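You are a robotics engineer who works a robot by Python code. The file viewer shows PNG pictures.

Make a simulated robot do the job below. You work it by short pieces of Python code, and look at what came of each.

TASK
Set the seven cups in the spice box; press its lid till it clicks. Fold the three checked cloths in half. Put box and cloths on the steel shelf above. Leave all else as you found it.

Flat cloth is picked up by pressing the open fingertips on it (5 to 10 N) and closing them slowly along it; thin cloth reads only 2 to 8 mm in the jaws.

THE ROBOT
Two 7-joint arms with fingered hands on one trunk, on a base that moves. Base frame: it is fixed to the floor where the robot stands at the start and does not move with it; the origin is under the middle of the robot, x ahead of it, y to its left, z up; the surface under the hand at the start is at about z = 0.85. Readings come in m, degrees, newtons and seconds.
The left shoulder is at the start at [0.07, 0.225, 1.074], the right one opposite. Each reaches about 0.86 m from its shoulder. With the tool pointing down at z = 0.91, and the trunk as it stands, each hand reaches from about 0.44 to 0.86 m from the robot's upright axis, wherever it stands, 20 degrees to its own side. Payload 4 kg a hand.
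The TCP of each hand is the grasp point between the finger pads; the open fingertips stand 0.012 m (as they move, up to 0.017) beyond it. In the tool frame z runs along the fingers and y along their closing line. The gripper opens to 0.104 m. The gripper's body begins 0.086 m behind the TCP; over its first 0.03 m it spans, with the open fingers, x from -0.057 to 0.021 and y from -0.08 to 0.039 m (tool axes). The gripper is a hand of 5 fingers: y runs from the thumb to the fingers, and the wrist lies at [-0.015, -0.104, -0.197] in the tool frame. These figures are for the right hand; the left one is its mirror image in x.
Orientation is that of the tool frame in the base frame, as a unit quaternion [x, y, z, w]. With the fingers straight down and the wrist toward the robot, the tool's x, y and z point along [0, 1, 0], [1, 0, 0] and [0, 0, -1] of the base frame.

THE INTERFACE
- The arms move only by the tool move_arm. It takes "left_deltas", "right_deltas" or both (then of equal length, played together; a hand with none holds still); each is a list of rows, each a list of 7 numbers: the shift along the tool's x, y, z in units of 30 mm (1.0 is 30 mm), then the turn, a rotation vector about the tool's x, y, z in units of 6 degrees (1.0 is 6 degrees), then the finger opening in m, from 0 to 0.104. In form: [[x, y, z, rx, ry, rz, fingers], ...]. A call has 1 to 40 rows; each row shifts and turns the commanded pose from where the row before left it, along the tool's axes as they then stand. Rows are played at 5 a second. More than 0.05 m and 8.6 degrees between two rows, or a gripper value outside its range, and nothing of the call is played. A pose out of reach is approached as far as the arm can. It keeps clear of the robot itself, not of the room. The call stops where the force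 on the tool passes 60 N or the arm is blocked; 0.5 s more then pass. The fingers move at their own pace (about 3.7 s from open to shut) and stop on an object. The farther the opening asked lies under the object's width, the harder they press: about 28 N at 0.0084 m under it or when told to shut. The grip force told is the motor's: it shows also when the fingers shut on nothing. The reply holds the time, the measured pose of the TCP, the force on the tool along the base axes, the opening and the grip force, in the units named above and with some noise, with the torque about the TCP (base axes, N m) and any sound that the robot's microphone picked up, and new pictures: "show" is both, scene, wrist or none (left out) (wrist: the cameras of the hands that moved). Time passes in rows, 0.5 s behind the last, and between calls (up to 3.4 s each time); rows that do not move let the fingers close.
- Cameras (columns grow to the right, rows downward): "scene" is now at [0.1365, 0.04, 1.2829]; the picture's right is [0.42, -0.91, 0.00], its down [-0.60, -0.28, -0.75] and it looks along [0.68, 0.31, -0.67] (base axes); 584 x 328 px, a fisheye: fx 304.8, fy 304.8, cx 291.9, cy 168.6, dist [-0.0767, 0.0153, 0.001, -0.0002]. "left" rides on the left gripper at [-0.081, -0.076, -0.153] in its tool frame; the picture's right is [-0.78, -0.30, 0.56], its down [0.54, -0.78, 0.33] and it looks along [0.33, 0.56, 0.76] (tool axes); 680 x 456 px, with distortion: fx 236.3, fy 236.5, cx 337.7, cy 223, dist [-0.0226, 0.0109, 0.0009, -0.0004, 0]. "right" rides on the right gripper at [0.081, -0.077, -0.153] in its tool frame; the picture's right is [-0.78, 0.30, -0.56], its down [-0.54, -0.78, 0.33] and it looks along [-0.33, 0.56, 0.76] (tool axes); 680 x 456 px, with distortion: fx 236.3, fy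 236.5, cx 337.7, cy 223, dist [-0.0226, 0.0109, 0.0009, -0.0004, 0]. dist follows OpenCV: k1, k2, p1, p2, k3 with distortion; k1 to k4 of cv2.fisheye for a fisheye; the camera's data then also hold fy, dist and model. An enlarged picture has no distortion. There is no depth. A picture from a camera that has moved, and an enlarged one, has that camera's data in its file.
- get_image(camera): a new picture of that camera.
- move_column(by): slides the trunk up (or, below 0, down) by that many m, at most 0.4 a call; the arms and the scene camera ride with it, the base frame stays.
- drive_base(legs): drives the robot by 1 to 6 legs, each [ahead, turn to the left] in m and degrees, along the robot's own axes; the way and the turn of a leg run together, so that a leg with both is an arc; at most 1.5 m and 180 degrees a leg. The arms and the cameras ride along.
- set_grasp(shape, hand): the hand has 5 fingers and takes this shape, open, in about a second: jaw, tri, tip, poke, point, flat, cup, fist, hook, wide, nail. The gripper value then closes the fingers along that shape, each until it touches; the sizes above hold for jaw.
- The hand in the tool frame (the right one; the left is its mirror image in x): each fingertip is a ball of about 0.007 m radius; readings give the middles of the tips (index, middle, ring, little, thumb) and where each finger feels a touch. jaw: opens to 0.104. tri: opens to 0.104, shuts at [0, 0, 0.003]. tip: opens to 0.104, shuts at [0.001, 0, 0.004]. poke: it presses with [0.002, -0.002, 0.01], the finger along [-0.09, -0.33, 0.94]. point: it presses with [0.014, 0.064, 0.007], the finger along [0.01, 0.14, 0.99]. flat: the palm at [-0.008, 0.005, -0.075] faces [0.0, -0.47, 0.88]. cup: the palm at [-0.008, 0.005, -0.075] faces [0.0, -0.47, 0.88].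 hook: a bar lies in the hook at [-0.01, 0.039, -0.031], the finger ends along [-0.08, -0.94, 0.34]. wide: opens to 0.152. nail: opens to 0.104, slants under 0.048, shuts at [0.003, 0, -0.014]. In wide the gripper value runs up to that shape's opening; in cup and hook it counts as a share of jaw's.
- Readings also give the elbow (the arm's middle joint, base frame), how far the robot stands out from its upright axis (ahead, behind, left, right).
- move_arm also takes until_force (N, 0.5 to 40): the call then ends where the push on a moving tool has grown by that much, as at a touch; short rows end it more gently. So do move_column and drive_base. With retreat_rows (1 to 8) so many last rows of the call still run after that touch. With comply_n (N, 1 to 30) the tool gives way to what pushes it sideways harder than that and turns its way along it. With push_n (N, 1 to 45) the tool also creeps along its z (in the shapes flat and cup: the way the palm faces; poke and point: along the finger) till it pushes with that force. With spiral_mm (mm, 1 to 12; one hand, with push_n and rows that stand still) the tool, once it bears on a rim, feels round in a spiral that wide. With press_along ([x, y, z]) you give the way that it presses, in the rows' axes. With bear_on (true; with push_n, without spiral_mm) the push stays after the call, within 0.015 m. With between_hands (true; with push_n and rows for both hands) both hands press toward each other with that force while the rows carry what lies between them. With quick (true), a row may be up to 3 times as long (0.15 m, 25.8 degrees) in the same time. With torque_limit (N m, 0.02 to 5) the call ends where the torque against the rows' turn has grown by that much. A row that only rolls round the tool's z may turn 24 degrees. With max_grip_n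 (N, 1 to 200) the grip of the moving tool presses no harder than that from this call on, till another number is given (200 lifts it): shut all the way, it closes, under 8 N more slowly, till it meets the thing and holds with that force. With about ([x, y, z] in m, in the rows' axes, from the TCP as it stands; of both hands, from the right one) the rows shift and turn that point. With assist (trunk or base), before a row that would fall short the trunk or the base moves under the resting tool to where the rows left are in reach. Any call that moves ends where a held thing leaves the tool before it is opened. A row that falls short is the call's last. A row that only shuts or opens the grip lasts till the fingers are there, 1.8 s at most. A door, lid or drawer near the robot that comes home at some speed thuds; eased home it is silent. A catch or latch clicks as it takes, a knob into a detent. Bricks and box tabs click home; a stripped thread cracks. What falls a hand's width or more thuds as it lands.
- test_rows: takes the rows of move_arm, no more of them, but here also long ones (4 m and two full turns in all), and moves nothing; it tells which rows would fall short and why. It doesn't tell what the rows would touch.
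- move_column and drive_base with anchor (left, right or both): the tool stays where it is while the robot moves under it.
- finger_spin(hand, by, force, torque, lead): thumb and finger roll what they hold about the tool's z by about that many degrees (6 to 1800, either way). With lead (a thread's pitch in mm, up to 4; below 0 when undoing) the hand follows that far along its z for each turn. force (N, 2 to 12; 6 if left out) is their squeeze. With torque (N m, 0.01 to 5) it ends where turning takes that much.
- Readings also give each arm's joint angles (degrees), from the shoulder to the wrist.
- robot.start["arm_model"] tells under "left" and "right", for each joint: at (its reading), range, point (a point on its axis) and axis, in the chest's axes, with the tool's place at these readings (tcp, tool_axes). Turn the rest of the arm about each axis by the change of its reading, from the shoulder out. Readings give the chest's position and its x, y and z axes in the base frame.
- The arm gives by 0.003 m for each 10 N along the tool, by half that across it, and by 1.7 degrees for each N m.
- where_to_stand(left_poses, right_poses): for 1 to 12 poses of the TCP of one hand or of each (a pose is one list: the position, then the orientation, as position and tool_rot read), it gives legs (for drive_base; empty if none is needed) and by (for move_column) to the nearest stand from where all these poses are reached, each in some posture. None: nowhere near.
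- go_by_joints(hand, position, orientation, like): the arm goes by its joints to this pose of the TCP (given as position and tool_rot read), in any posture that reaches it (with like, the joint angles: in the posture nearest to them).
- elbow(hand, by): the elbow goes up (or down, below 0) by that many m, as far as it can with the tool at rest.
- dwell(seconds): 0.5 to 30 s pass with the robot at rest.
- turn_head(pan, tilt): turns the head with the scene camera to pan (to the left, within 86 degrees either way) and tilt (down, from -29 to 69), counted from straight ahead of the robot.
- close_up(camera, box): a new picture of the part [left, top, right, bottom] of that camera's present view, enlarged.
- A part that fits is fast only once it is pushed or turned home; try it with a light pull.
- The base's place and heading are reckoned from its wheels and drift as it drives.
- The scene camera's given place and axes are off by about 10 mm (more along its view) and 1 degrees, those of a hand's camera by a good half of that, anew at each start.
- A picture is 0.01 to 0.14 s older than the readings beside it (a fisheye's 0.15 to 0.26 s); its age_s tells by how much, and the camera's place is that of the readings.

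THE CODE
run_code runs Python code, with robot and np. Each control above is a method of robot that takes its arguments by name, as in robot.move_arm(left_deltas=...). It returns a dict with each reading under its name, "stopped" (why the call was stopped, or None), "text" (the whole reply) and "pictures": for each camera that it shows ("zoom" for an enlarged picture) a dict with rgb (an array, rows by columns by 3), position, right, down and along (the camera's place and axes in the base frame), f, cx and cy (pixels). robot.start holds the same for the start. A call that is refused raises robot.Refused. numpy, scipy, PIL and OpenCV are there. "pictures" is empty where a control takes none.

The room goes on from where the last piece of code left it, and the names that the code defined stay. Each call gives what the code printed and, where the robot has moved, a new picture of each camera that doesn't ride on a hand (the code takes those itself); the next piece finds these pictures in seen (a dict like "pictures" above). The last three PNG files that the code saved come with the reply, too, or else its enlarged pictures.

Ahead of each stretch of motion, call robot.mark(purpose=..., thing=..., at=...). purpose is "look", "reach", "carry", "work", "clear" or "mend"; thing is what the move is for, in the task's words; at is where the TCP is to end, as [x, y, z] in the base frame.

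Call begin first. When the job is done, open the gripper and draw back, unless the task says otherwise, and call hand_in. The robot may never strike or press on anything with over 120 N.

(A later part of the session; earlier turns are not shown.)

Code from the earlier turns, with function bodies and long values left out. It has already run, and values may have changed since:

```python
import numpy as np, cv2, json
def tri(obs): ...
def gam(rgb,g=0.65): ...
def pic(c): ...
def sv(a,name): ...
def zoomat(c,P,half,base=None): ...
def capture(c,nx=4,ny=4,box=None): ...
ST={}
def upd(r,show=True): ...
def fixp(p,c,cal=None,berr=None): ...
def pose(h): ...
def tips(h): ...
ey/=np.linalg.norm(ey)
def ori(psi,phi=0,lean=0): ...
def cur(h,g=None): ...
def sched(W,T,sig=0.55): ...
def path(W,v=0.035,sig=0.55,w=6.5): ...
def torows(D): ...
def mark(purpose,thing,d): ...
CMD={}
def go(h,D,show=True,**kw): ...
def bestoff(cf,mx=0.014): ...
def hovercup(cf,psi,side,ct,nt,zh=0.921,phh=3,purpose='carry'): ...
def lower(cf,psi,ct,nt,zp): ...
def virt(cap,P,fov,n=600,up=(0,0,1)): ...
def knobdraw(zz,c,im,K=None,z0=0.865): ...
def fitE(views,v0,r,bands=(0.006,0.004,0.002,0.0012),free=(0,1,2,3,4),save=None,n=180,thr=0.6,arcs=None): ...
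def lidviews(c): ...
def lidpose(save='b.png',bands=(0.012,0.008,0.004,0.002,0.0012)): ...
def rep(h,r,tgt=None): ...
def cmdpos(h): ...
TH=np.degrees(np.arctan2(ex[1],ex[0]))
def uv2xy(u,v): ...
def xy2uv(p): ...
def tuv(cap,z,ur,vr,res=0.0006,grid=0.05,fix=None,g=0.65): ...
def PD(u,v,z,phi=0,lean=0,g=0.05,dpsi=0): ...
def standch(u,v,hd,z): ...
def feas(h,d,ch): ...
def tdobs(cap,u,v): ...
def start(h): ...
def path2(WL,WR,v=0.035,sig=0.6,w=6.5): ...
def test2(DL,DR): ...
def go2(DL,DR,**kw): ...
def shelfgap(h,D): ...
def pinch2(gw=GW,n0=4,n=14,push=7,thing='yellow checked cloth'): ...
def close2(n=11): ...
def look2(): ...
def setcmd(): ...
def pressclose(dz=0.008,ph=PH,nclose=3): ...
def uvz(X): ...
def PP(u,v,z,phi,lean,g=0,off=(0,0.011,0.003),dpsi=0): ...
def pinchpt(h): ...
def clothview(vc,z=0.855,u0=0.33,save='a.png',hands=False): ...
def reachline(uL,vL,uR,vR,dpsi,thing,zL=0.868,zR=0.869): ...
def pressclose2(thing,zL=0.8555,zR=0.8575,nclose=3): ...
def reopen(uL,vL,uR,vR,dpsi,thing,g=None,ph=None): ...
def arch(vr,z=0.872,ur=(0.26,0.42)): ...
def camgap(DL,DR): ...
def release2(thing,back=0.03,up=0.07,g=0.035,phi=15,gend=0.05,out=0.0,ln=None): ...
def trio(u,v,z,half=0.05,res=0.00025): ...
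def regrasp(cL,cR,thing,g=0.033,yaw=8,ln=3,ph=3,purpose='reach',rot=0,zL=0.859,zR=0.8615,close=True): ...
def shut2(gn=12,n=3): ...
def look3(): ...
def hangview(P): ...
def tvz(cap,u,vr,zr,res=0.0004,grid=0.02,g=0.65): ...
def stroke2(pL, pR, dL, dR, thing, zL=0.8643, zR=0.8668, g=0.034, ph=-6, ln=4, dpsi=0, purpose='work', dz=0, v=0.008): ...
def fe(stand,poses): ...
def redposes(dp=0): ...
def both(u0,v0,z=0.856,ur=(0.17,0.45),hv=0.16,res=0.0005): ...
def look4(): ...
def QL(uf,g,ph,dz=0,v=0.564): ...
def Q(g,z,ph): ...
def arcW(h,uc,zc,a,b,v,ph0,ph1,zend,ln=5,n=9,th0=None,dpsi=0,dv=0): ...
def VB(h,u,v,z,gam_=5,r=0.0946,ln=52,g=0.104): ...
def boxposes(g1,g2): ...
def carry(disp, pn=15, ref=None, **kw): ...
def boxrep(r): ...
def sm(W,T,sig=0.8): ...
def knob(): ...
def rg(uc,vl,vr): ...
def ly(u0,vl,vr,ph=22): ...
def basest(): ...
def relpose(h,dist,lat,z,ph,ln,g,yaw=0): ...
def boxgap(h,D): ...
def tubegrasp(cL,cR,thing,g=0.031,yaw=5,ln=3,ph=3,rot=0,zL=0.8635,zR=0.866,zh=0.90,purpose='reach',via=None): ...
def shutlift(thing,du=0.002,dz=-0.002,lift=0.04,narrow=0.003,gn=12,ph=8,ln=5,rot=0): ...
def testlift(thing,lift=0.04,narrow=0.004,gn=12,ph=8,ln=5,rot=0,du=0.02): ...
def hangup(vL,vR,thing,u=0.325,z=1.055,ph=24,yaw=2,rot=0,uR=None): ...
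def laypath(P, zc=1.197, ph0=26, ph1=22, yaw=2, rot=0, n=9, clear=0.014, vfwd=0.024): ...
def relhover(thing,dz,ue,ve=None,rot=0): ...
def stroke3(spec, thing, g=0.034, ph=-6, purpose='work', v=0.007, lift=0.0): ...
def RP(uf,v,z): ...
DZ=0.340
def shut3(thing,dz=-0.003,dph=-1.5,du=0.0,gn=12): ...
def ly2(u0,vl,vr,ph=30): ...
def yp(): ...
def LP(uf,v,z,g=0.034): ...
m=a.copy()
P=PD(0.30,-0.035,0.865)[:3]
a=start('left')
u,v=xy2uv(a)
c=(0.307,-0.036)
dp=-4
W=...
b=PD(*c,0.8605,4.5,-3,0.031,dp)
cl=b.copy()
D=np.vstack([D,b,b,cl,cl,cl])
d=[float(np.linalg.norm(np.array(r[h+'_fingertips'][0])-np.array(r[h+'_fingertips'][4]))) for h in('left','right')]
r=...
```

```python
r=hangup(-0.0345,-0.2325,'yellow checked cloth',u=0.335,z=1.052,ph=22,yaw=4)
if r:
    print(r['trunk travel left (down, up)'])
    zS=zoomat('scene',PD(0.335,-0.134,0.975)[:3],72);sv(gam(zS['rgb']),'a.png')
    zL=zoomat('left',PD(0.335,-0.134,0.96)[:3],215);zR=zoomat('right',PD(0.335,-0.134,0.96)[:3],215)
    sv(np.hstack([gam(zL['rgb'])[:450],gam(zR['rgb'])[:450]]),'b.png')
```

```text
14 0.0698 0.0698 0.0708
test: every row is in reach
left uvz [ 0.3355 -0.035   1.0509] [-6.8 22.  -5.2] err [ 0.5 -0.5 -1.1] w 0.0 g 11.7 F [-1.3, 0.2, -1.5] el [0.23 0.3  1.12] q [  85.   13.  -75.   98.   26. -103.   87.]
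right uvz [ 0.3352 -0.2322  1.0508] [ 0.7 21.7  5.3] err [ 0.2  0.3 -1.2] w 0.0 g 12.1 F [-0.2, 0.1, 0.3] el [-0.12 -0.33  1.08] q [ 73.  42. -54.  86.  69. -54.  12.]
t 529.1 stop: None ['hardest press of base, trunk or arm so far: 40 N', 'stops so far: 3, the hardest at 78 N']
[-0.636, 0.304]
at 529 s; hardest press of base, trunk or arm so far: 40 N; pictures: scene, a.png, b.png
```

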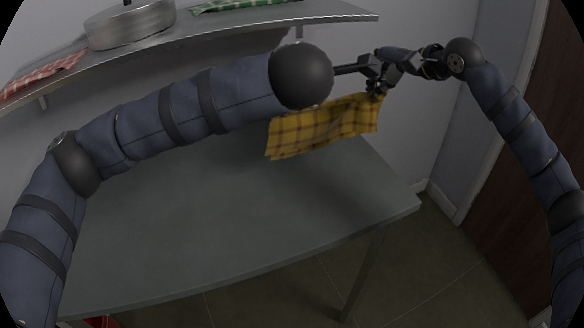

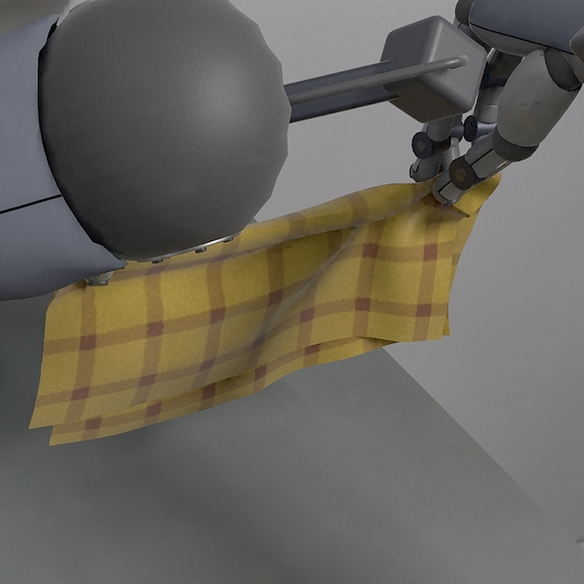

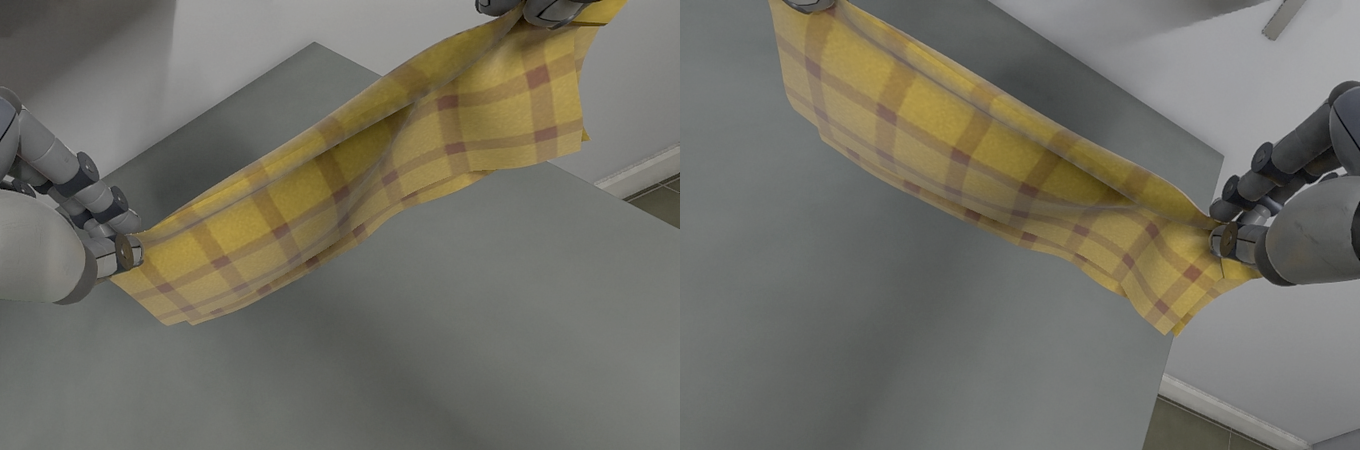

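```python
fS,fL,fR=fixp(zS,'scene'),fixp(zL,'left'),fixp(zR,'right')
for nm,obs in(('NL',[(fS,(28,429)),(fL,(168,325)),(fR,(110,105))]),('FL',[(fS,(49,446)),(fL,(191,325)),(fR,(141,138))]),('NR',[(fS,(441,341)),(fL,(580,151)),(fR,(485,335))]),('FR',[(fS,(450,335)),(fL,(590,140)),(fR,(498,335))])):
    X,e=tri(obs);print(nm,uvz(X),np.round(e,4))
P=pose('right')[0]
sv(np.hstack([gam(zoomat('scene',P+[0,0,-0.02],24)['rgb'])[60:510],gam(zoomat('left',P+[0,0,-0.02],75)['rgb'])[:450]]),'a.png')
```

```text
NL [0.3487 0.0016 0.9384] [0.0007 0.0024 0.0024]
FL [ 0.3522 -0.0102  0.9189] [0.0005 0.001  0.0015]
NR [ 0.3319 -0.2556  0.9341] [0.0004 0.0017 0.0016]
FR [ 0.3362 -0.2651  0.933 ] [0.0002 0.0023 0.0023]
at 529 s; hardest press of base, trunk or arm so far: 40 N; pictures: a.png
```

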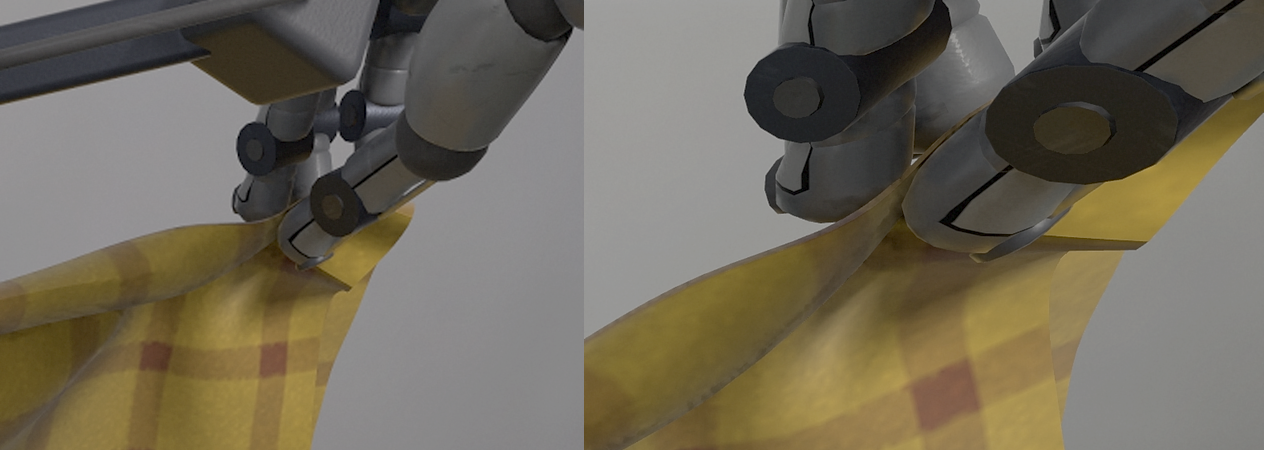

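```python
gp=[shelfgap(h,np.linspace(cur(h),cur(h)+[0,0,0.30,0,0,0,0],12)) for h in('left','right')];print(gp)
assert min(gp)>0.03
robot.mark(purpose='carry',thing='yellow checked cloth',at=[float(x) for x in PD(0.435,-0.035,1.21)[:3]])
r=upd(robot.move_column(by=0.298),False);print(r['stopped'])
r=upd(robot.drive_base(legs=[[0.10,3.5]]),False);CMD.clear();setcmd();print(r['stopped'],basest(),[(uvz(cur(h)),cur(h)[3:6].round(1)) for h in('left','right')])
ims=[tuv(capture(c,3,3),1.193,(0.36,0.73),(-0.36,0.14),0.0008,grid=0.02) for c in('left','right')]
sv(np.hstack(ims),'a.png')
sv(tuv(capture('scene',3,3),1.193,(0.36,0.73),(-0.36,0.14),0.0006,grid=0.02),'b.png')
```

```text
[0.0417, 0.0419]
None
None (array([-0.14534097,  0.16023065]), np.float64(-19.049252737216058)) [(array([ 0.4461, -0.0342,  1.3462]), array([-3.2, 21.8, -5.1])), (array([ 0.458 , -0.2317,  1.3457]), array([ 4.5, 21.7,  5.2]))]
at 539 s; hardest press of base, trunk or arm so far: 40 N; pictures: scene, a.png, b.png
```

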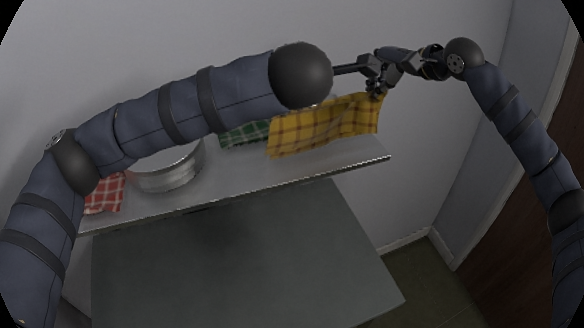

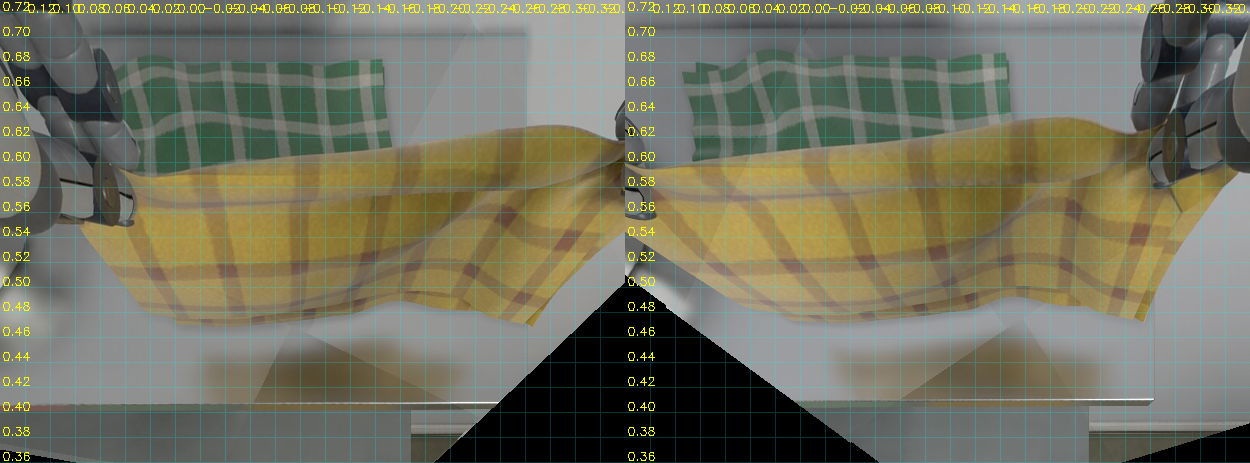

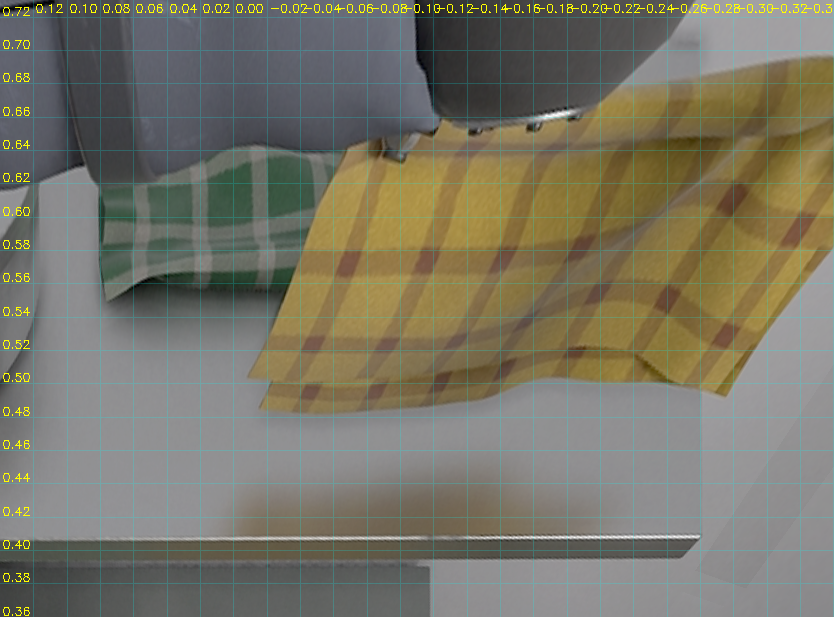

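```python
Ws=[];zc=1.193;n=9
for h,s,(uc,v,a,b,zend,zt,ub) in zip(('left','right'),(1,-1),[(0.557,-0.023,0.117,0.115,1.2085,1.347,0.585),(0.557,-0.221,0.113,0.114,1.2095,1.333,0.575)]):
    dp=-s*3;W=[start(h),PD(ub-0.025,v,zt+0.002,26,-s*5,0,dp),PD(ub,v,zt,26,-s*5,0,dp),PD(uc+0.006,v,zc+b+0.004,26,-s*5,0,dp)]
    for k,t in enumerate(np.linspace(0.1,np.arccos((zend-zc)/b),n)): W.append(PD(uc-a*np.sin(t),v,zc+b*np.cos(t),26-4*k/(n-1),-s*5,0,dp))
    Ws.append(W)
DL,DR=path2(*Ws,[0.022,0.012,0.012,0.013]+[0.016]*(n-3)+[0.014,0.011],sig=0.6)
print(len(DL),shelfgap('left',DL),shelfgap('right',DR),camgap(DL,DR),boxgap('left',DL))
if test2(DL,DR):
    mark('carry','yellow checked cloth',DL[-1]);r=go2(DL,DR,max_grip_n=12)
    sv(both(0.5,-0.125,z=1.196,ur=(0.39,0.70),hv=0.18),'a.png')
    sv(gam(zoomat('scene',PD(0.52,-0.12,1.2)[:3],68)['rgb']),'c.png')
    sv(np.hstack([gam(pic('left')['rgb']),gam(pic('right')['rgb'])]),'b.png')
```

```text
26 0.0041 0.0051 0.0772 0.1054
test: every row is in reach
left uvz [ 0.4383 -0.0235  1.2103] [-5.9 22.2 -5.1] err [-2.8 -0.3  1.8] w 0.0 g 12.5 F [-1.1, 0.1, 1.4] el [0.31 0.33 1.34] q [ 72.  18. -85. 100.  14. -94.  95.]
right uvz [ 0.4424 -0.2207  1.2112] [-0.2 22.5  5.2] err [-2.7  0.4  1.7] w 0.0 g 12.3 F [-0.4, 0.9, 1.2] el [-0.02 -0.35  1.31] q [ 57.  44. -57.  92.  50. -41.  25.]
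t 544.4 stop: None ['hardest press of base, trunk or arm so far: 40 N', 'stops so far: 3, the hardest at 78 N']
at 544 s; hardest press of base, trunk or arm so far: 40 N; pictures: scene, a.png, c.png, b.png
```

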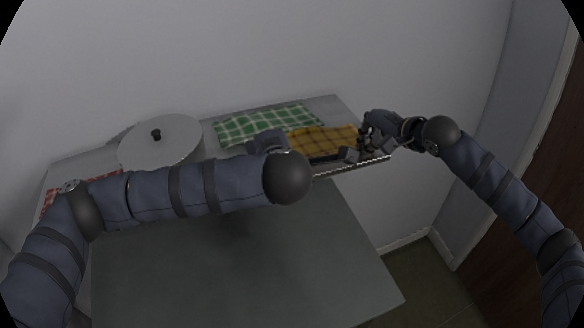

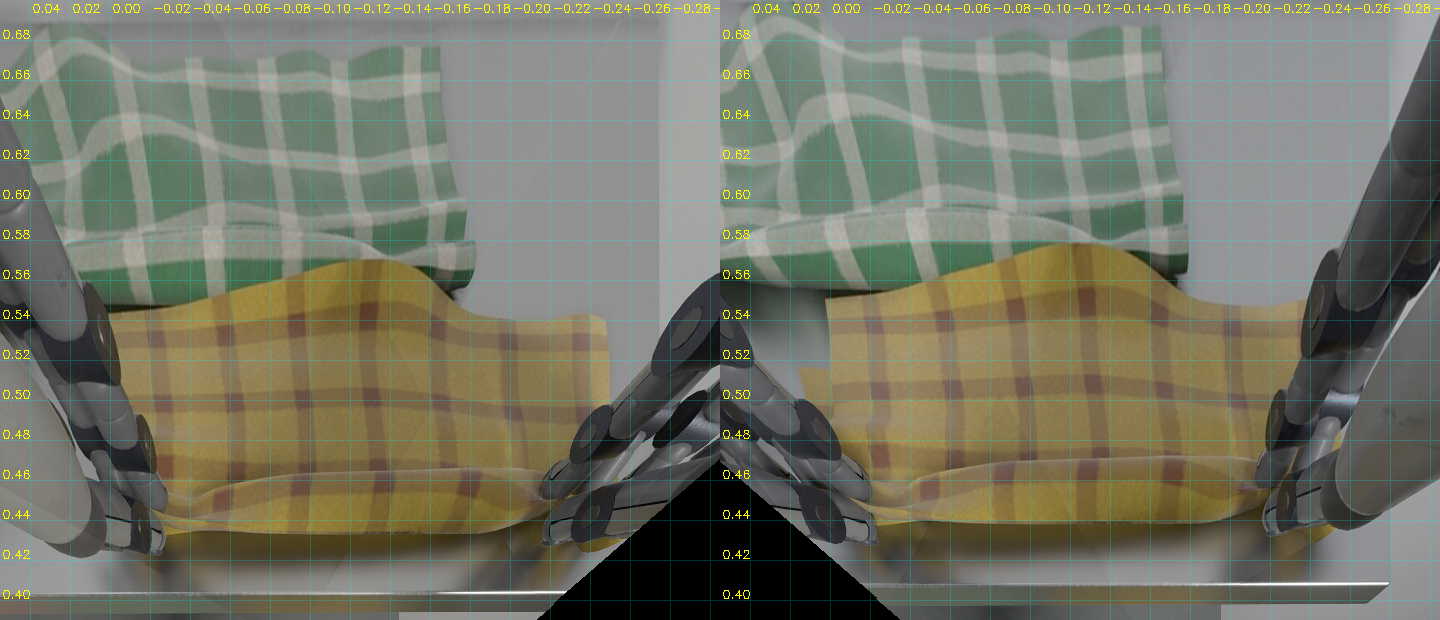

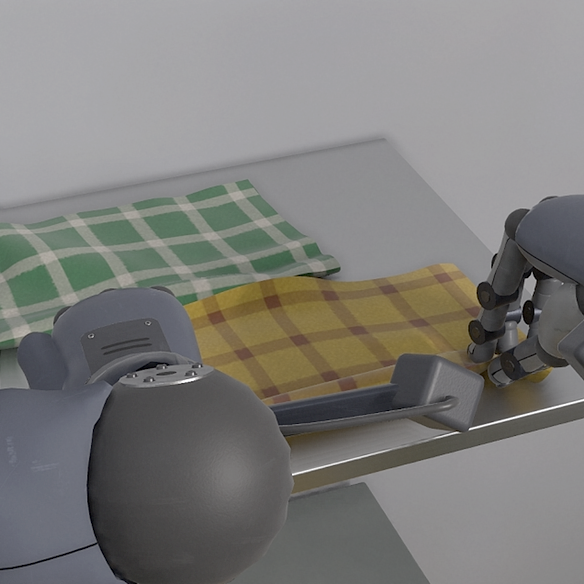

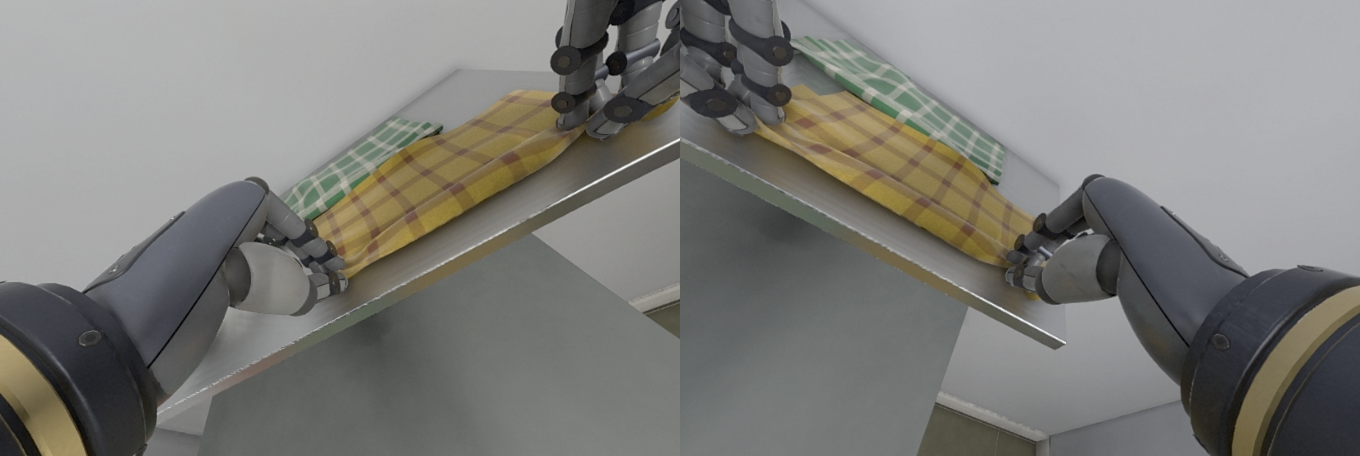

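```python
r=relhover('yellow checked cloth',DZ+0.002,(0.462,0.455),(-0.008,-0.224))
if r:
    sv(both(0.5,-0.115,z=1.195,ur=(0.39,0.62),hv=0.19),'a.png')
    sv(gam(zoomat('scene',PD(0.49,-0.11,1.2)[:3],64)['rgb']),'c.png')
    sv(np.hstack([gam(pic('left')['rgb']),gam(pic('right')['rgb'])]),'b.png')
```

```text
13 0.0741 0.0914 0.3273
test: every row is in reach
left uvz [ 0.4585 -0.0074  1.2487] [-5.8  3.3 -4.9] err [-3.5  0.8  1.7] w 0.0341 g 0.1 F [-1.1, -0.5, 0.4] el [0.32 0.33 1.37] q [ 77.  19. -73.  92.  38. -93.  81.]
right uvz [ 0.4523 -0.224   1.2487] [-0.2  3.6  5.2] err [-2.7  0.1  1.7] w 0.0343 g 0.1 F [-0.3, -0.3, 0.5] el [ 0.04 -0.33  1.36] q [ 73.  35. -61.  77.  66. -64.  16.]
t 547.9 stop: None ['hardest press of base, trunk or arm so far: 40 N', 'stops so far: 3, the hardest at 78 N']
at 548 s; hardest press of base, trunk or arm so far: 40 N; pictures: scene, a.png, c.png, b.png
```

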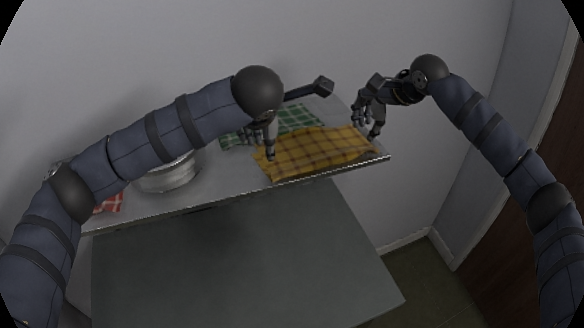

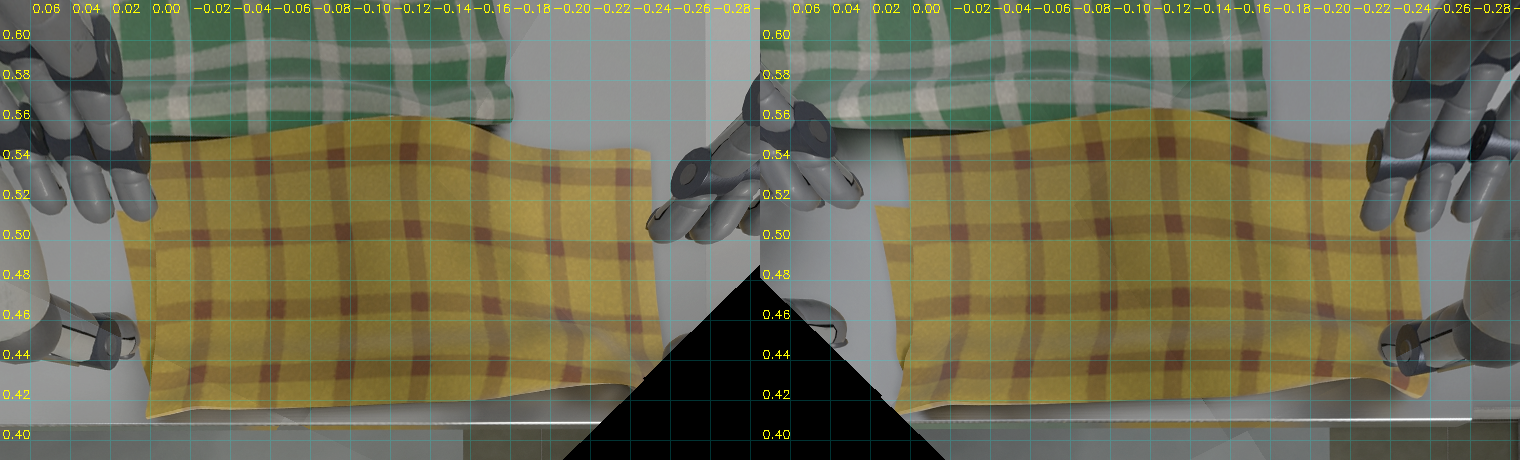

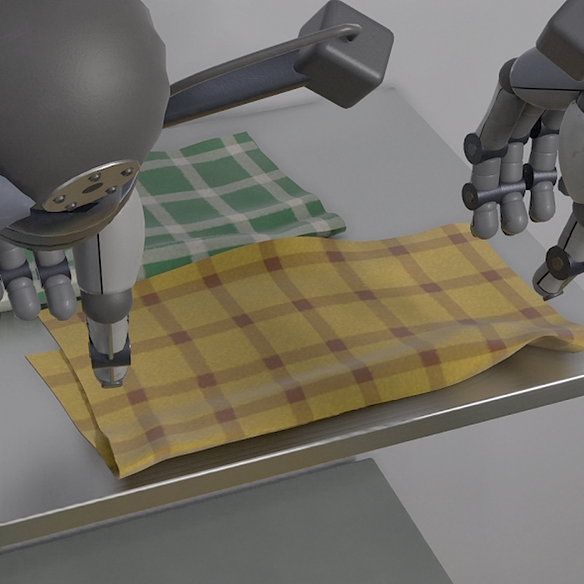

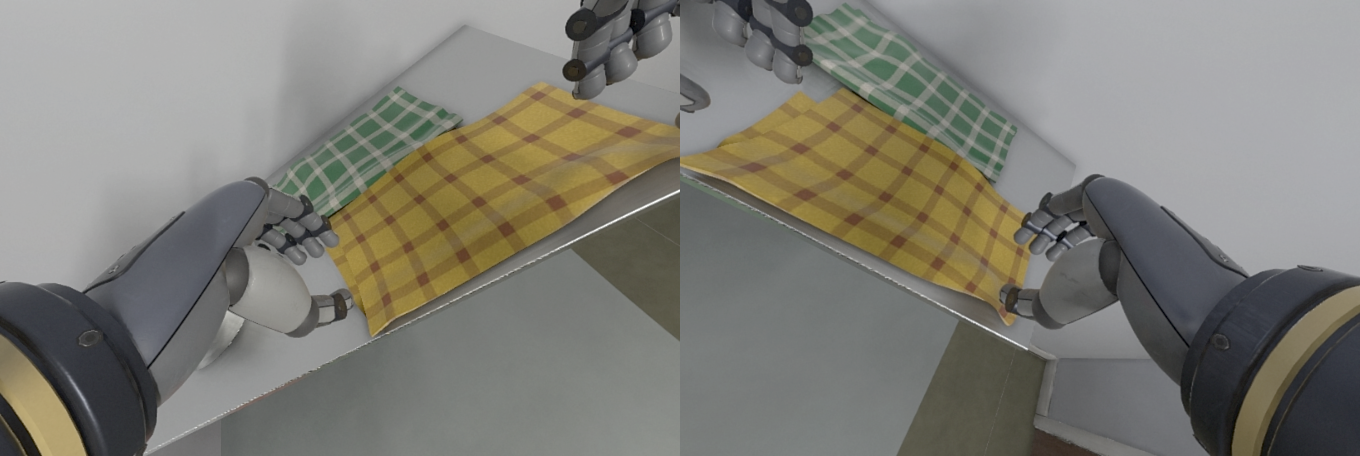

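```python
im=both(0.5,-0.1,z=1.196,ur=(0.38,0.70),hv=0.21,res=0.0006)
sv(im,'a.png') if True else None
```

```text
at 548 s; hardest press of base, trunk or arm so far: 40 N; pictures: a.png
```

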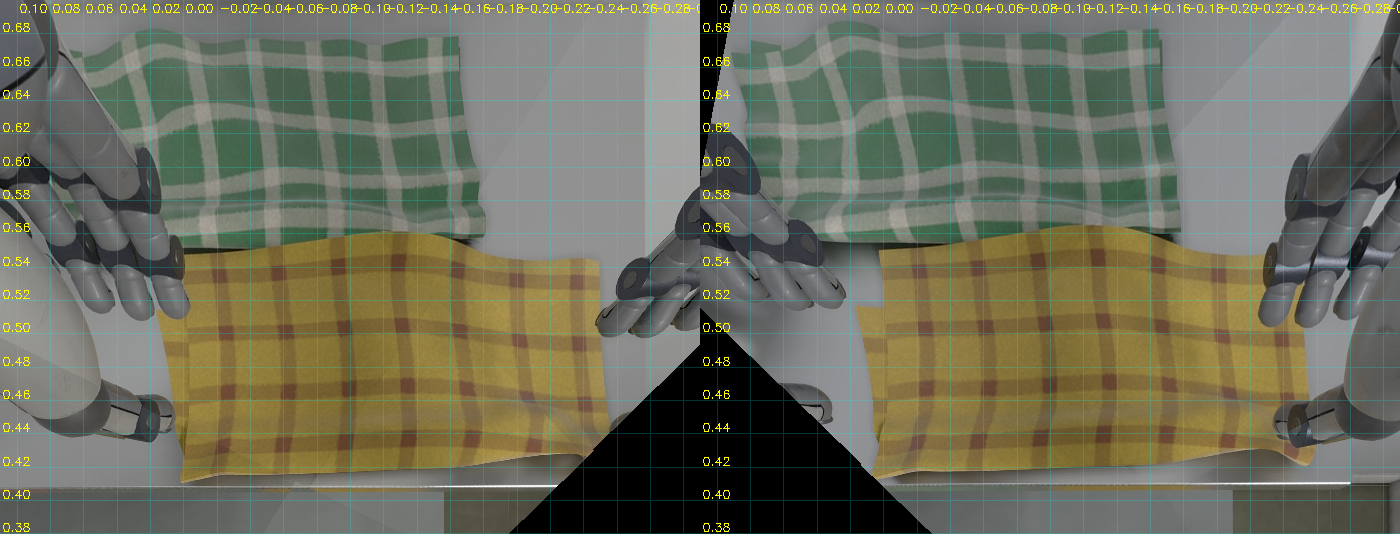

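```python
print(ST['text'] if 'text' in ST else ST.keys())
im=both(0.5,0.0,z=1.194,ur=(0.40,0.60),hv=0.075,res=0.00022)
sv(im,'a.png')
```

```text
dict_keys(['stopped', 'clock', 'left_position', 'left_tool_rot', 'left_ft_force', 'left_ft_torque', 'left_grip_width', 'left_gripper_force', 'left_shape', 'left_fingertips', 'left_joint angles', 'left_elbow', 'right_position', 'right_tool_rot', 'right_ft_force', 'right_ft_torque', 'right_grip_width', 'right_gripper_force', 'right_shape', 'right_fingertips', 'right_joint angles', 'right_elbow', 'trunk travel left (down, up)', 'robot x, y, heading', 'stands out', 'chest position', 'chest axes', 'head pan, tilt', "left joints allow a turn about the tool's z of", 'left_mean force', 'left_touch', 'right_mean force', 'heard', "right joints allow a turn about the tool's z of", 'stopped in row 5 (left hand)', 'stopped in row 7 (right hand)', 'stopped in row 4 (left hand)', 'stopped in row 6 (left hand)', 'stopped in row 8 (left hand)', 'stops so far', 'stopped in row 5 (right hand)', 'right_touch', 'stopped in row 19 (left hand)', 'the right forearm leant on something, up to 43 N', 'hardest press of base, trunk or arm so far', 'stopped in row 10 (right hand)', 'the right forearm leant on something, up to 42 N', 'stopped in leg 1', 'the right forearm leant on something, up to 29 N'])
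at 548 s; hardest press of base, trunk or arm so far: 40 N; pictures: a.png
```

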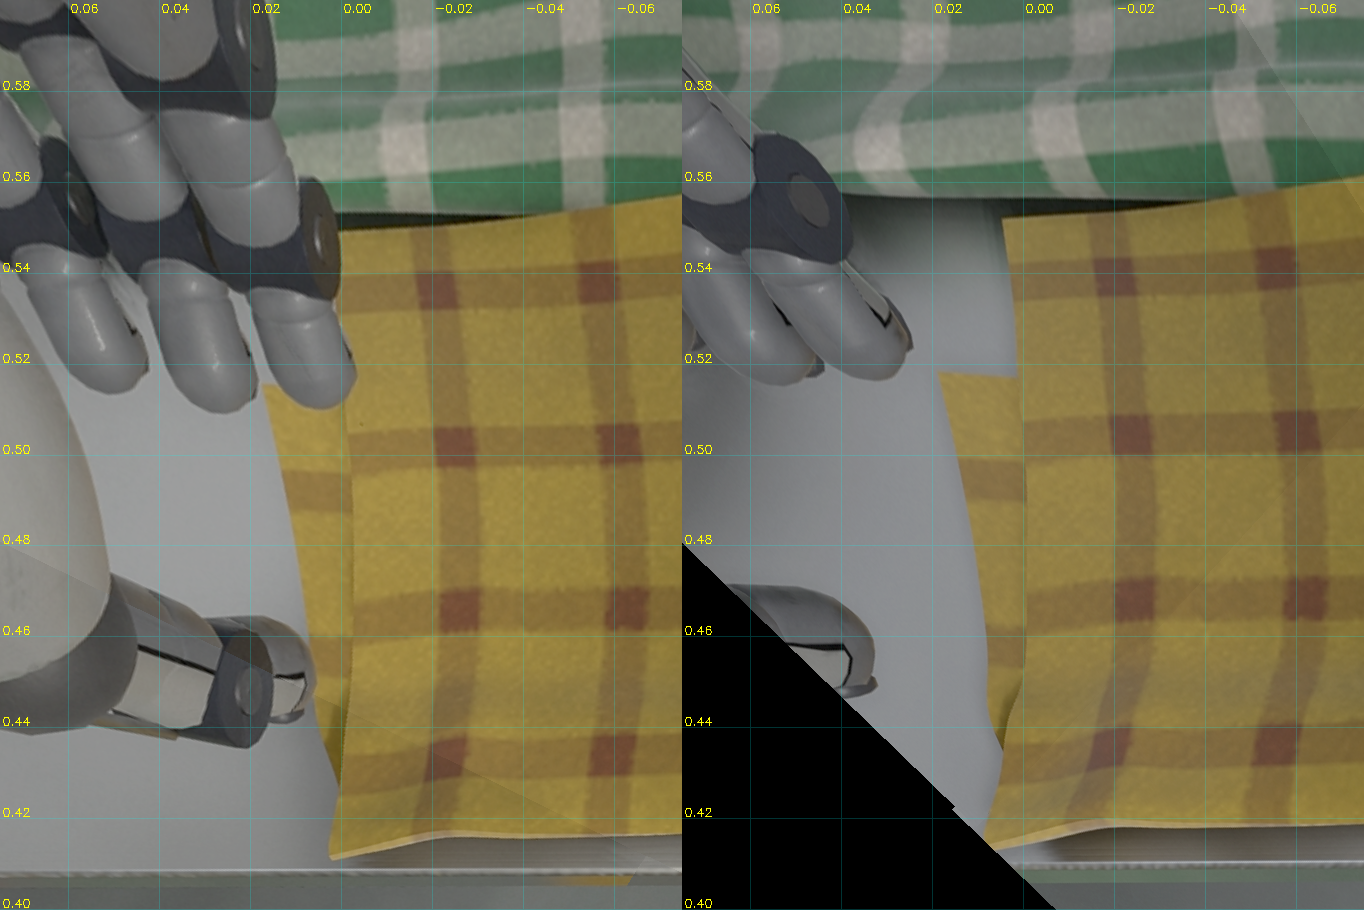

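```python
print(ST['left_fingertips'],ST['left_grip_width'],ST['right_fingertips'])
def tipm(g):
    # left hand tip centres (index, middle, ring, thumb) vs opening
    k=g/0.104;bz=4*k*(1-k)
    return k,bz
for h in('left','right'):
    print(h,[np.r_[xy2uv(t),t[2]].round(4) for t in tips(h)])
print(cur('left'),start('left'))
print([ (k,v) for k,v in ST.items() if 'mean' in k or 'ft_' in k])
```

```text
[[-0.0059, 0.024, 0.0035], [0.0104, 0.0236, 0.0037], [0.0282, 0.0251, 0.001], [0.0412, 0.0258, -0.0119], [-0.0007, -0.0249, 0.0032]] 0.0341 [[0.0057, 0.0238, 0.0044], [-0.0111, 0.0242, 0.0037], [-0.028, 0.0247, -0.0006], [-0.0422, 0.0262, -0.012], [0.0001, -0.0251, 0.0037]]
left [array([ 0.4823, -0.0148,  1.2471]), array([0.4828, 0.0015, 1.2455]), array([0.4851, 0.0193, 1.2468]), array([0.4858, 0.0334, 1.2585]), array([ 0.4338, -0.0072,  1.2441])]
right [array([ 0.476 , -0.2168,  1.2463]), array([ 0.4773, -0.2335,  1.2455]), array([ 0.4784, -0.2507,  1.2483]), array([ 0.48  , -0.2658,  1.2584]), array([ 0.4275, -0.2248,  1.2435])]
[ 0.4575     -0.031       1.2487     -5.78177481  3.33072154 -4.86372661  0.034     ] [ 0.46097564 -0.03177199  1.247      -5.95074726  3.         -5.          0.034     ]
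[('left_position', [0.4575, -0.031, 1.2487]), ('left_tool_rot', [0.742, 0.669, -0.012, 0.05]), ('left_ft_force', [-1.1, -0.5, 0.4]), ('left_ft_torque', [0.06, -0.14, 0.09]), ('left_grip_width', 0.0341), ('left_gripper_force', 0.1), ('left_shape', 'jaw'), ('left_fingertips', [[-0.0059, 0.024, 0.0035], [0.0104, 0.0236, 0.0037], [0.0282, 0.0251, 0.001], [0.0412, 0.0258, -0.0119], [-0.0007, -0.0249, 0.0032]]), ('left_joint angles', [76.9, 19.1, -72.8, 91.6, 37.9, -93.0, 81.2]), ('left_elbow', [0.333, 0.316, 1.373]), ('right_ft_force', [-0.3, -0.3, 0.5]), ('right_ft_torque', [0.08, 0.0, -0.14]), ('left_mean force', [-3.31, 1.32, 8.69]), ('left_touch', [None, None, None, None, [-0.0046, -0.0249, 0.0122]]), ('right_mean force', [1.86, -0.05, 5.97])]
at 548 s; hardest press of base, trunk or arm so far: 40 N; pictures: none, as the robot has not moved
```

```python
setcmd_=None
def thumbpose(tu,tv,tz,yaw,ph,ln,g):
    R=ori(TH+yaw,ph,ln);t=np.array([-0.0007,-(g/2+0.0079),0.0032]);p=np.r_[uv2xy(tu,tv),tz]-R@t
    return np.r_[p,TH+yaw,ph,ln,g]
def tipsat(d):
    R=ori(*d[3:6]);y=d[6]/2+0.007
    T=np.array([[-0.0059,y,0.0035],[0.0104,y,0.0037],[0.0282,y+0.001,0.001],[0.0412,y+0.002,-0.0119],[-0.0007,-y-0.0009,0.0032]])
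    return np.array([np.r_[xy2uv(p),p[2]] for p in d[:3]+T@R.T]).round(4)
e=thumbpose(0.494,0.0058,1.2005,-17,0.5,10,0.037)
print(e,tipsat(e))
a=start('left');off=a[:3]-cur('left')[:3];print('off',off)
e1=e.copy();e1[2]+=0.010
e2=e.copy();e2[2]+=0.026
D=path([a,e2,e1],[0.02,0.01],0.5,6.5)
print(len(D),camgap(D,[cur('right')]*len(D)),boxgap('left',D),shelfgap('left',D))
print(robot.test_rows(left_deltas=torows(np.vstack([D,e,thumbpose(0.494,0.0058,1.2005,-17,0.5,10,0.013)])))['text'])
```

```text
[  0.51847706  -0.02850982   1.20400319 -19.95074726   0.5         10.           0.037     ] [[ 0.5422 -0.0142  1.1998]
 [ 0.5468  0.0012  1.2024]
 [ 0.5527  0.0172  1.2081]
 [ 0.5567  0.0271  1.2231]
 [ 0.494   0.0058  1.2005]]
off [ 0.00347564 -0.00077199 -0.0017    ]
8 0.0909 0.0812 0.0118
every row is in reach
left fingertips at the last pose, as now bent (base frame): [[0.525, -0.037, 1.201], [0.53, -0.021, 1.204], [0.537, -0.006, 1.211], [0.541, 0.004, 1.225], [0.481, -0.015, 1.203]]
at 548 s; hardest press of base, trunk or arm so far: 40 N; pictures: scene
```

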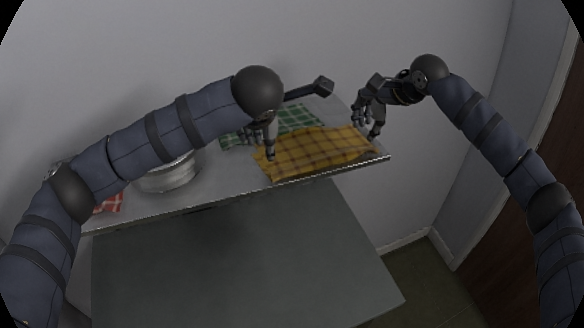

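```python
setcmd()
e=thumbpose(0.494,0.0058,1.2005,-17,1.8,10,0.037)
e1=e.copy();e1[2]+=0.008
e2=e.copy();e2[2]+=0.026
D=path([start('left'),e2,e1],[0.02,0.01],0.5,6.5)
mark('reach','yellow checked cloth',D[-1]);r=go('left',D)
print([np.r_[xy2uv(t),t[2]].round(4) for t in tips('left')], r['left_joint angles'])
im=both(0.5,0.0,z=1.194,ur=(0.40,0.60),hv=0.075,res=0.00022)
for t in tips('left')[[0,1,4]]:
    u,v=xy2uv(t)
    for k in(0,im.shape[1]//2): cv2.circle(im,(k+int((0.075-v)/0.00022),int((0.60-u)/0.00022)),5,(255,0,0),2)
sv(im,'a.png')
```

```text
left t 549.6 stop: None at [ 0.5186 -0.0289  1.2126] [-20.    1.7   9.6] err [ 0.2 -0.4 -0. ] w 0.0355 g 0.1 F [-1.3, 0.6, -0.4] el [0.331, 0.292, 1.384]
    hardest press of base, trunk or arm so far: 40 N
    stops so far: 3, the hardest at 78 N
[array([ 0.5413, -0.014 ,  1.209 ]), array([0.5464, 0.0015, 1.2106]), array([0.552 , 0.0164, 1.2185]), array([0.5583, 0.0271, 1.2318]), array([0.495 , 0.0063, 1.2089])] [79.6, 15.1, -79.0, 73.8, 40.3, -82.1, 57.2]
at 550 s; hardest press of base, trunk or arm so far: 40 N; pictures: scene, a.png
```

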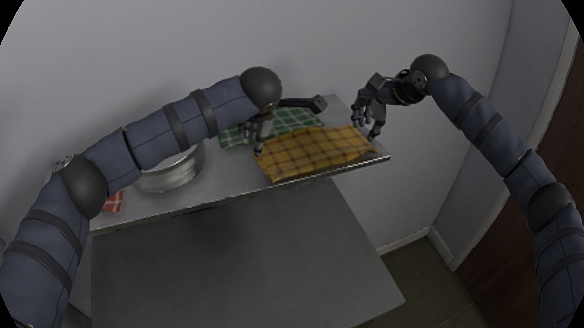

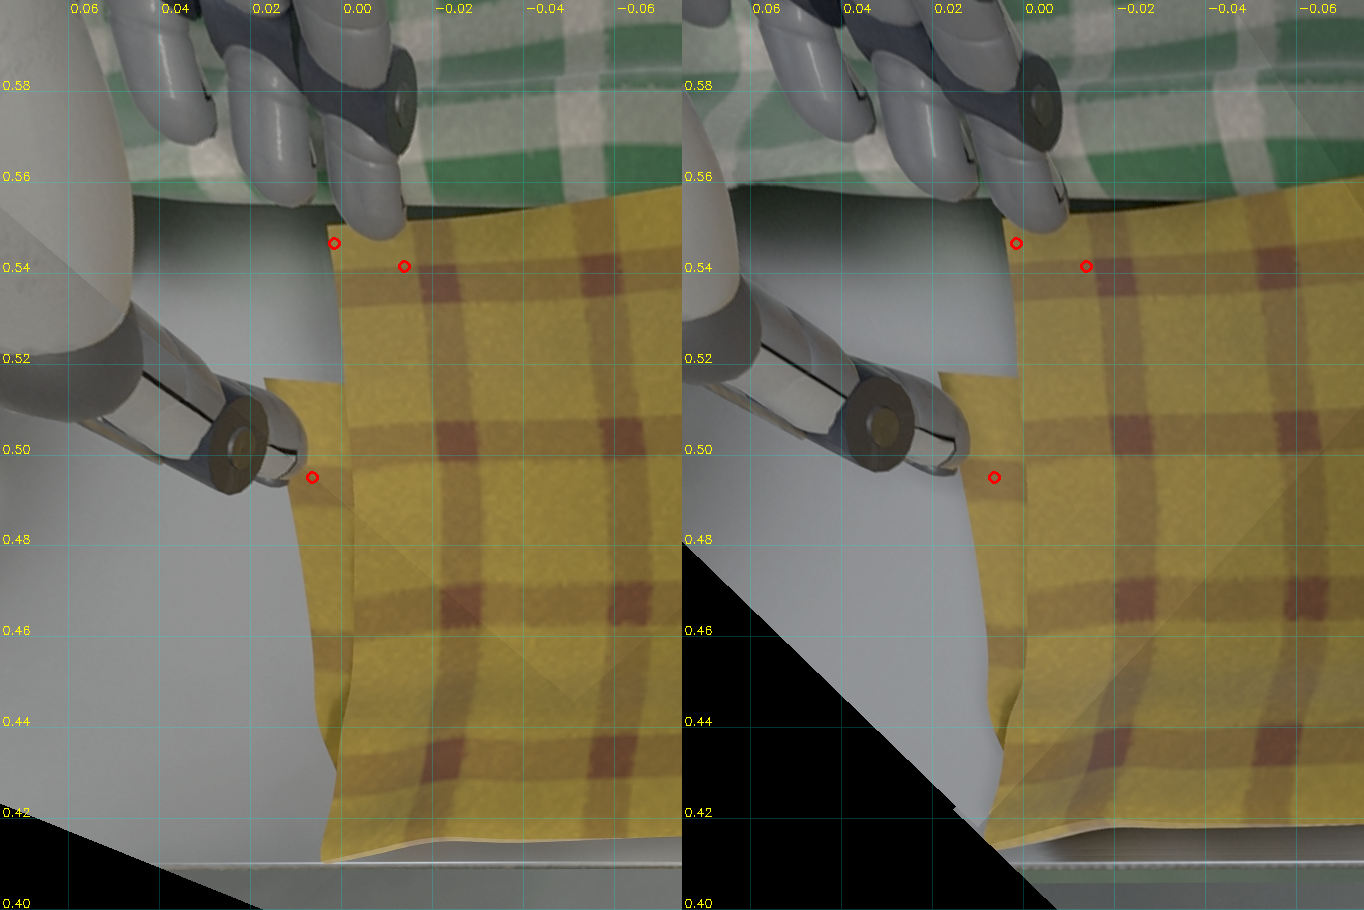

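```python
a=start('left');e=a.copy();e[2]-=0.0095;e[:2]+=-0.0008*ey[:2]
D=np.vstack([a,a*0.55+e*0.45,a*0.2+e*0.8,e,e,e])
mark('reach','yellow checked cloth',D[-1]);r=go('left',D)
print([np.r_[xy2uv(t),t[2]].round(4) for t in tips('left')], r.get('left_mean force'),r.get('left_touch'))
def lookL():
    im=both(0.5,0.0,z=1.194,ur=(0.38,0.60),hv=0.08,res=0.00024)
    for t in tips('left')[[0,1,4]]:
        u,v=xy2uv(t)
        for k in(0,im.shape[1]//2): cv2.circle(im,(k+int((0.08-v)/0.00024),int((0.60-u)/0.00024)),5,(255,0,0),2)
    sv(im,'a.png')
lookL()
```

```text
left t 550.7 stop: None at [ 0.5177 -0.0298  1.2033] [-19.9   1.7   9.6] err [-0.7 -0.5  0.2] w 0.0358 g 0.1 F [0.2, -0.2, 1.4] el [0.33, 0.291, 1.379]
    hardest press of base, trunk or arm so far: 40 N
    stops so far: 3, the hardest at 78 N
[array([ 0.5405, -0.0149,  1.1998]), array([0.5456, 0.0006, 1.2013]), array([0.5511, 0.0155, 1.2092]), array([0.5573, 0.0262, 1.2225]), array([0.4941, 0.0053, 1.1996])] [-0.7, -0.21, 1.39] None
at 551 s; hardest press of base, trunk or arm so far: 40 N; pictures: scene, a.png
```

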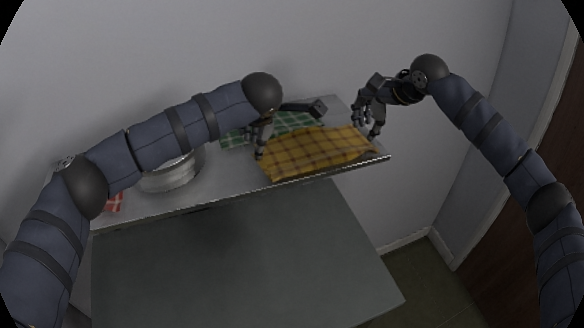

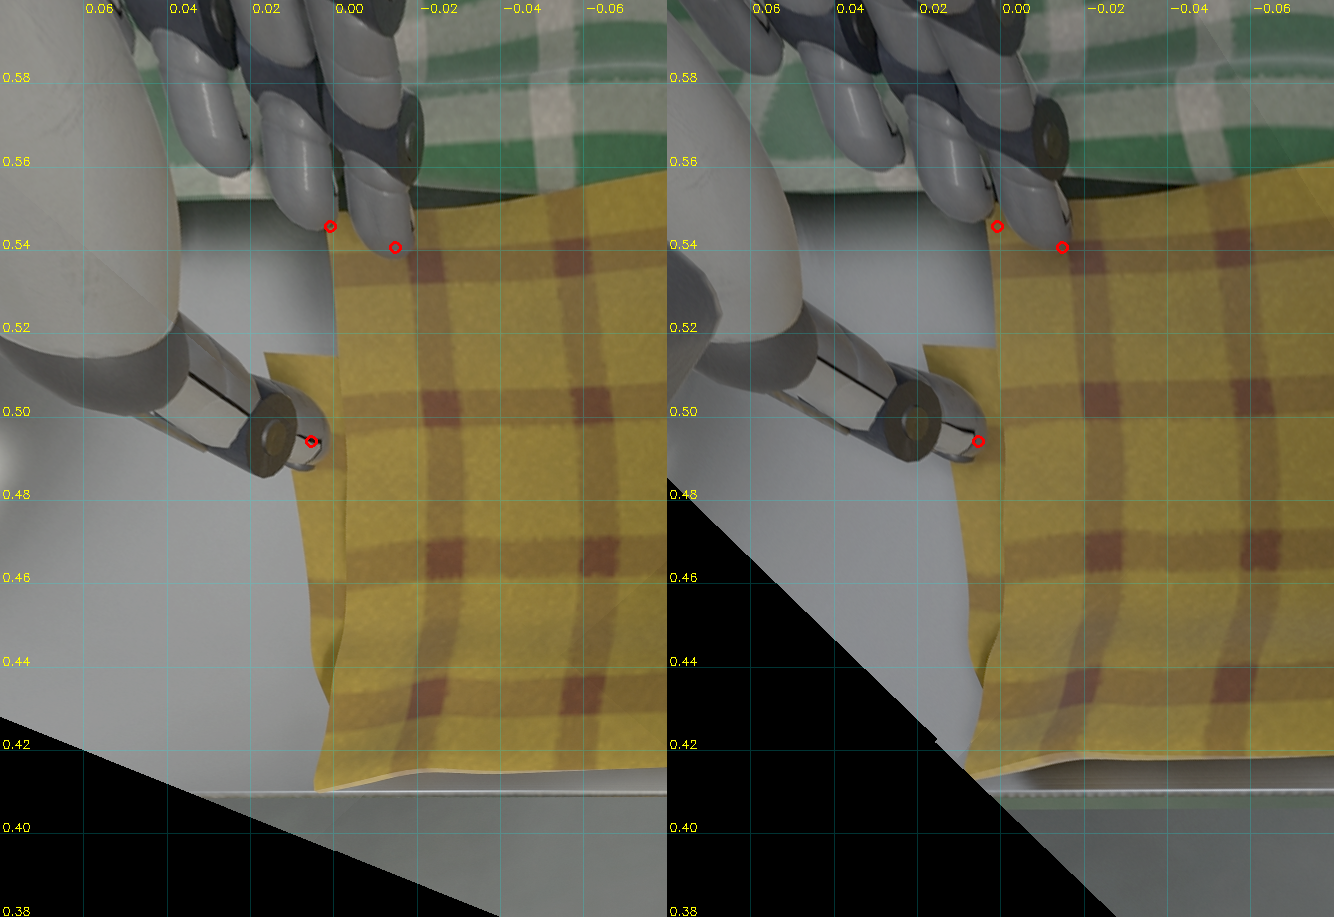

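```python
a=start('left');e=a.copy();e[2]-=0.002
D=np.vstack([a,e,e,e])
mark('work','yellow checked cloth',D[-1]);r=go('left',D)
print([np.r_[xy2uv(t),t[2]].round(4) for t in tips('left')], r.get('left_mean force'),r.get('left_touch'),r['left_fingertips'])
```

```text
left t 551.6 stop: None at [ 0.5177 -0.0299  1.203 ] [-19.9   1.7   9.6] err [-0.7 -0.6  1.9] w 0.036 g 0.0 F [0.2, -0.4, 4.1] el [0.33, 0.291, 1.378]
    left_touch: [-, -, -, -, [-0.0028, -0.0302, 0.0116]]
    hardest press of base, trunk or arm so far: 40 N
    stops so far: 3, the hardest at 78 N
[array([ 0.5421, -0.0156,  1.1991]), array([0.5456, 0.0005, 1.201 ]), array([0.5511, 0.0154, 1.2089]), array([0.5574, 0.0261, 1.2222]), array([0.4941, 0.0052, 1.1993])] [0.27, -0.38, 4.22] [None, None, None, None, [-0.0028, -0.0302, 0.0116]] [[-0.0057, 0.026, 0.0038], [0.0108, 0.0247, 0.0046], [0.0278, 0.0259, -0.0005], [0.0419, 0.0291, -0.0115], [0.0004, -0.0259, 0.003]]
at 552 s; hardest press of base, trunk or arm so far: 40 N; pictures: scene
```

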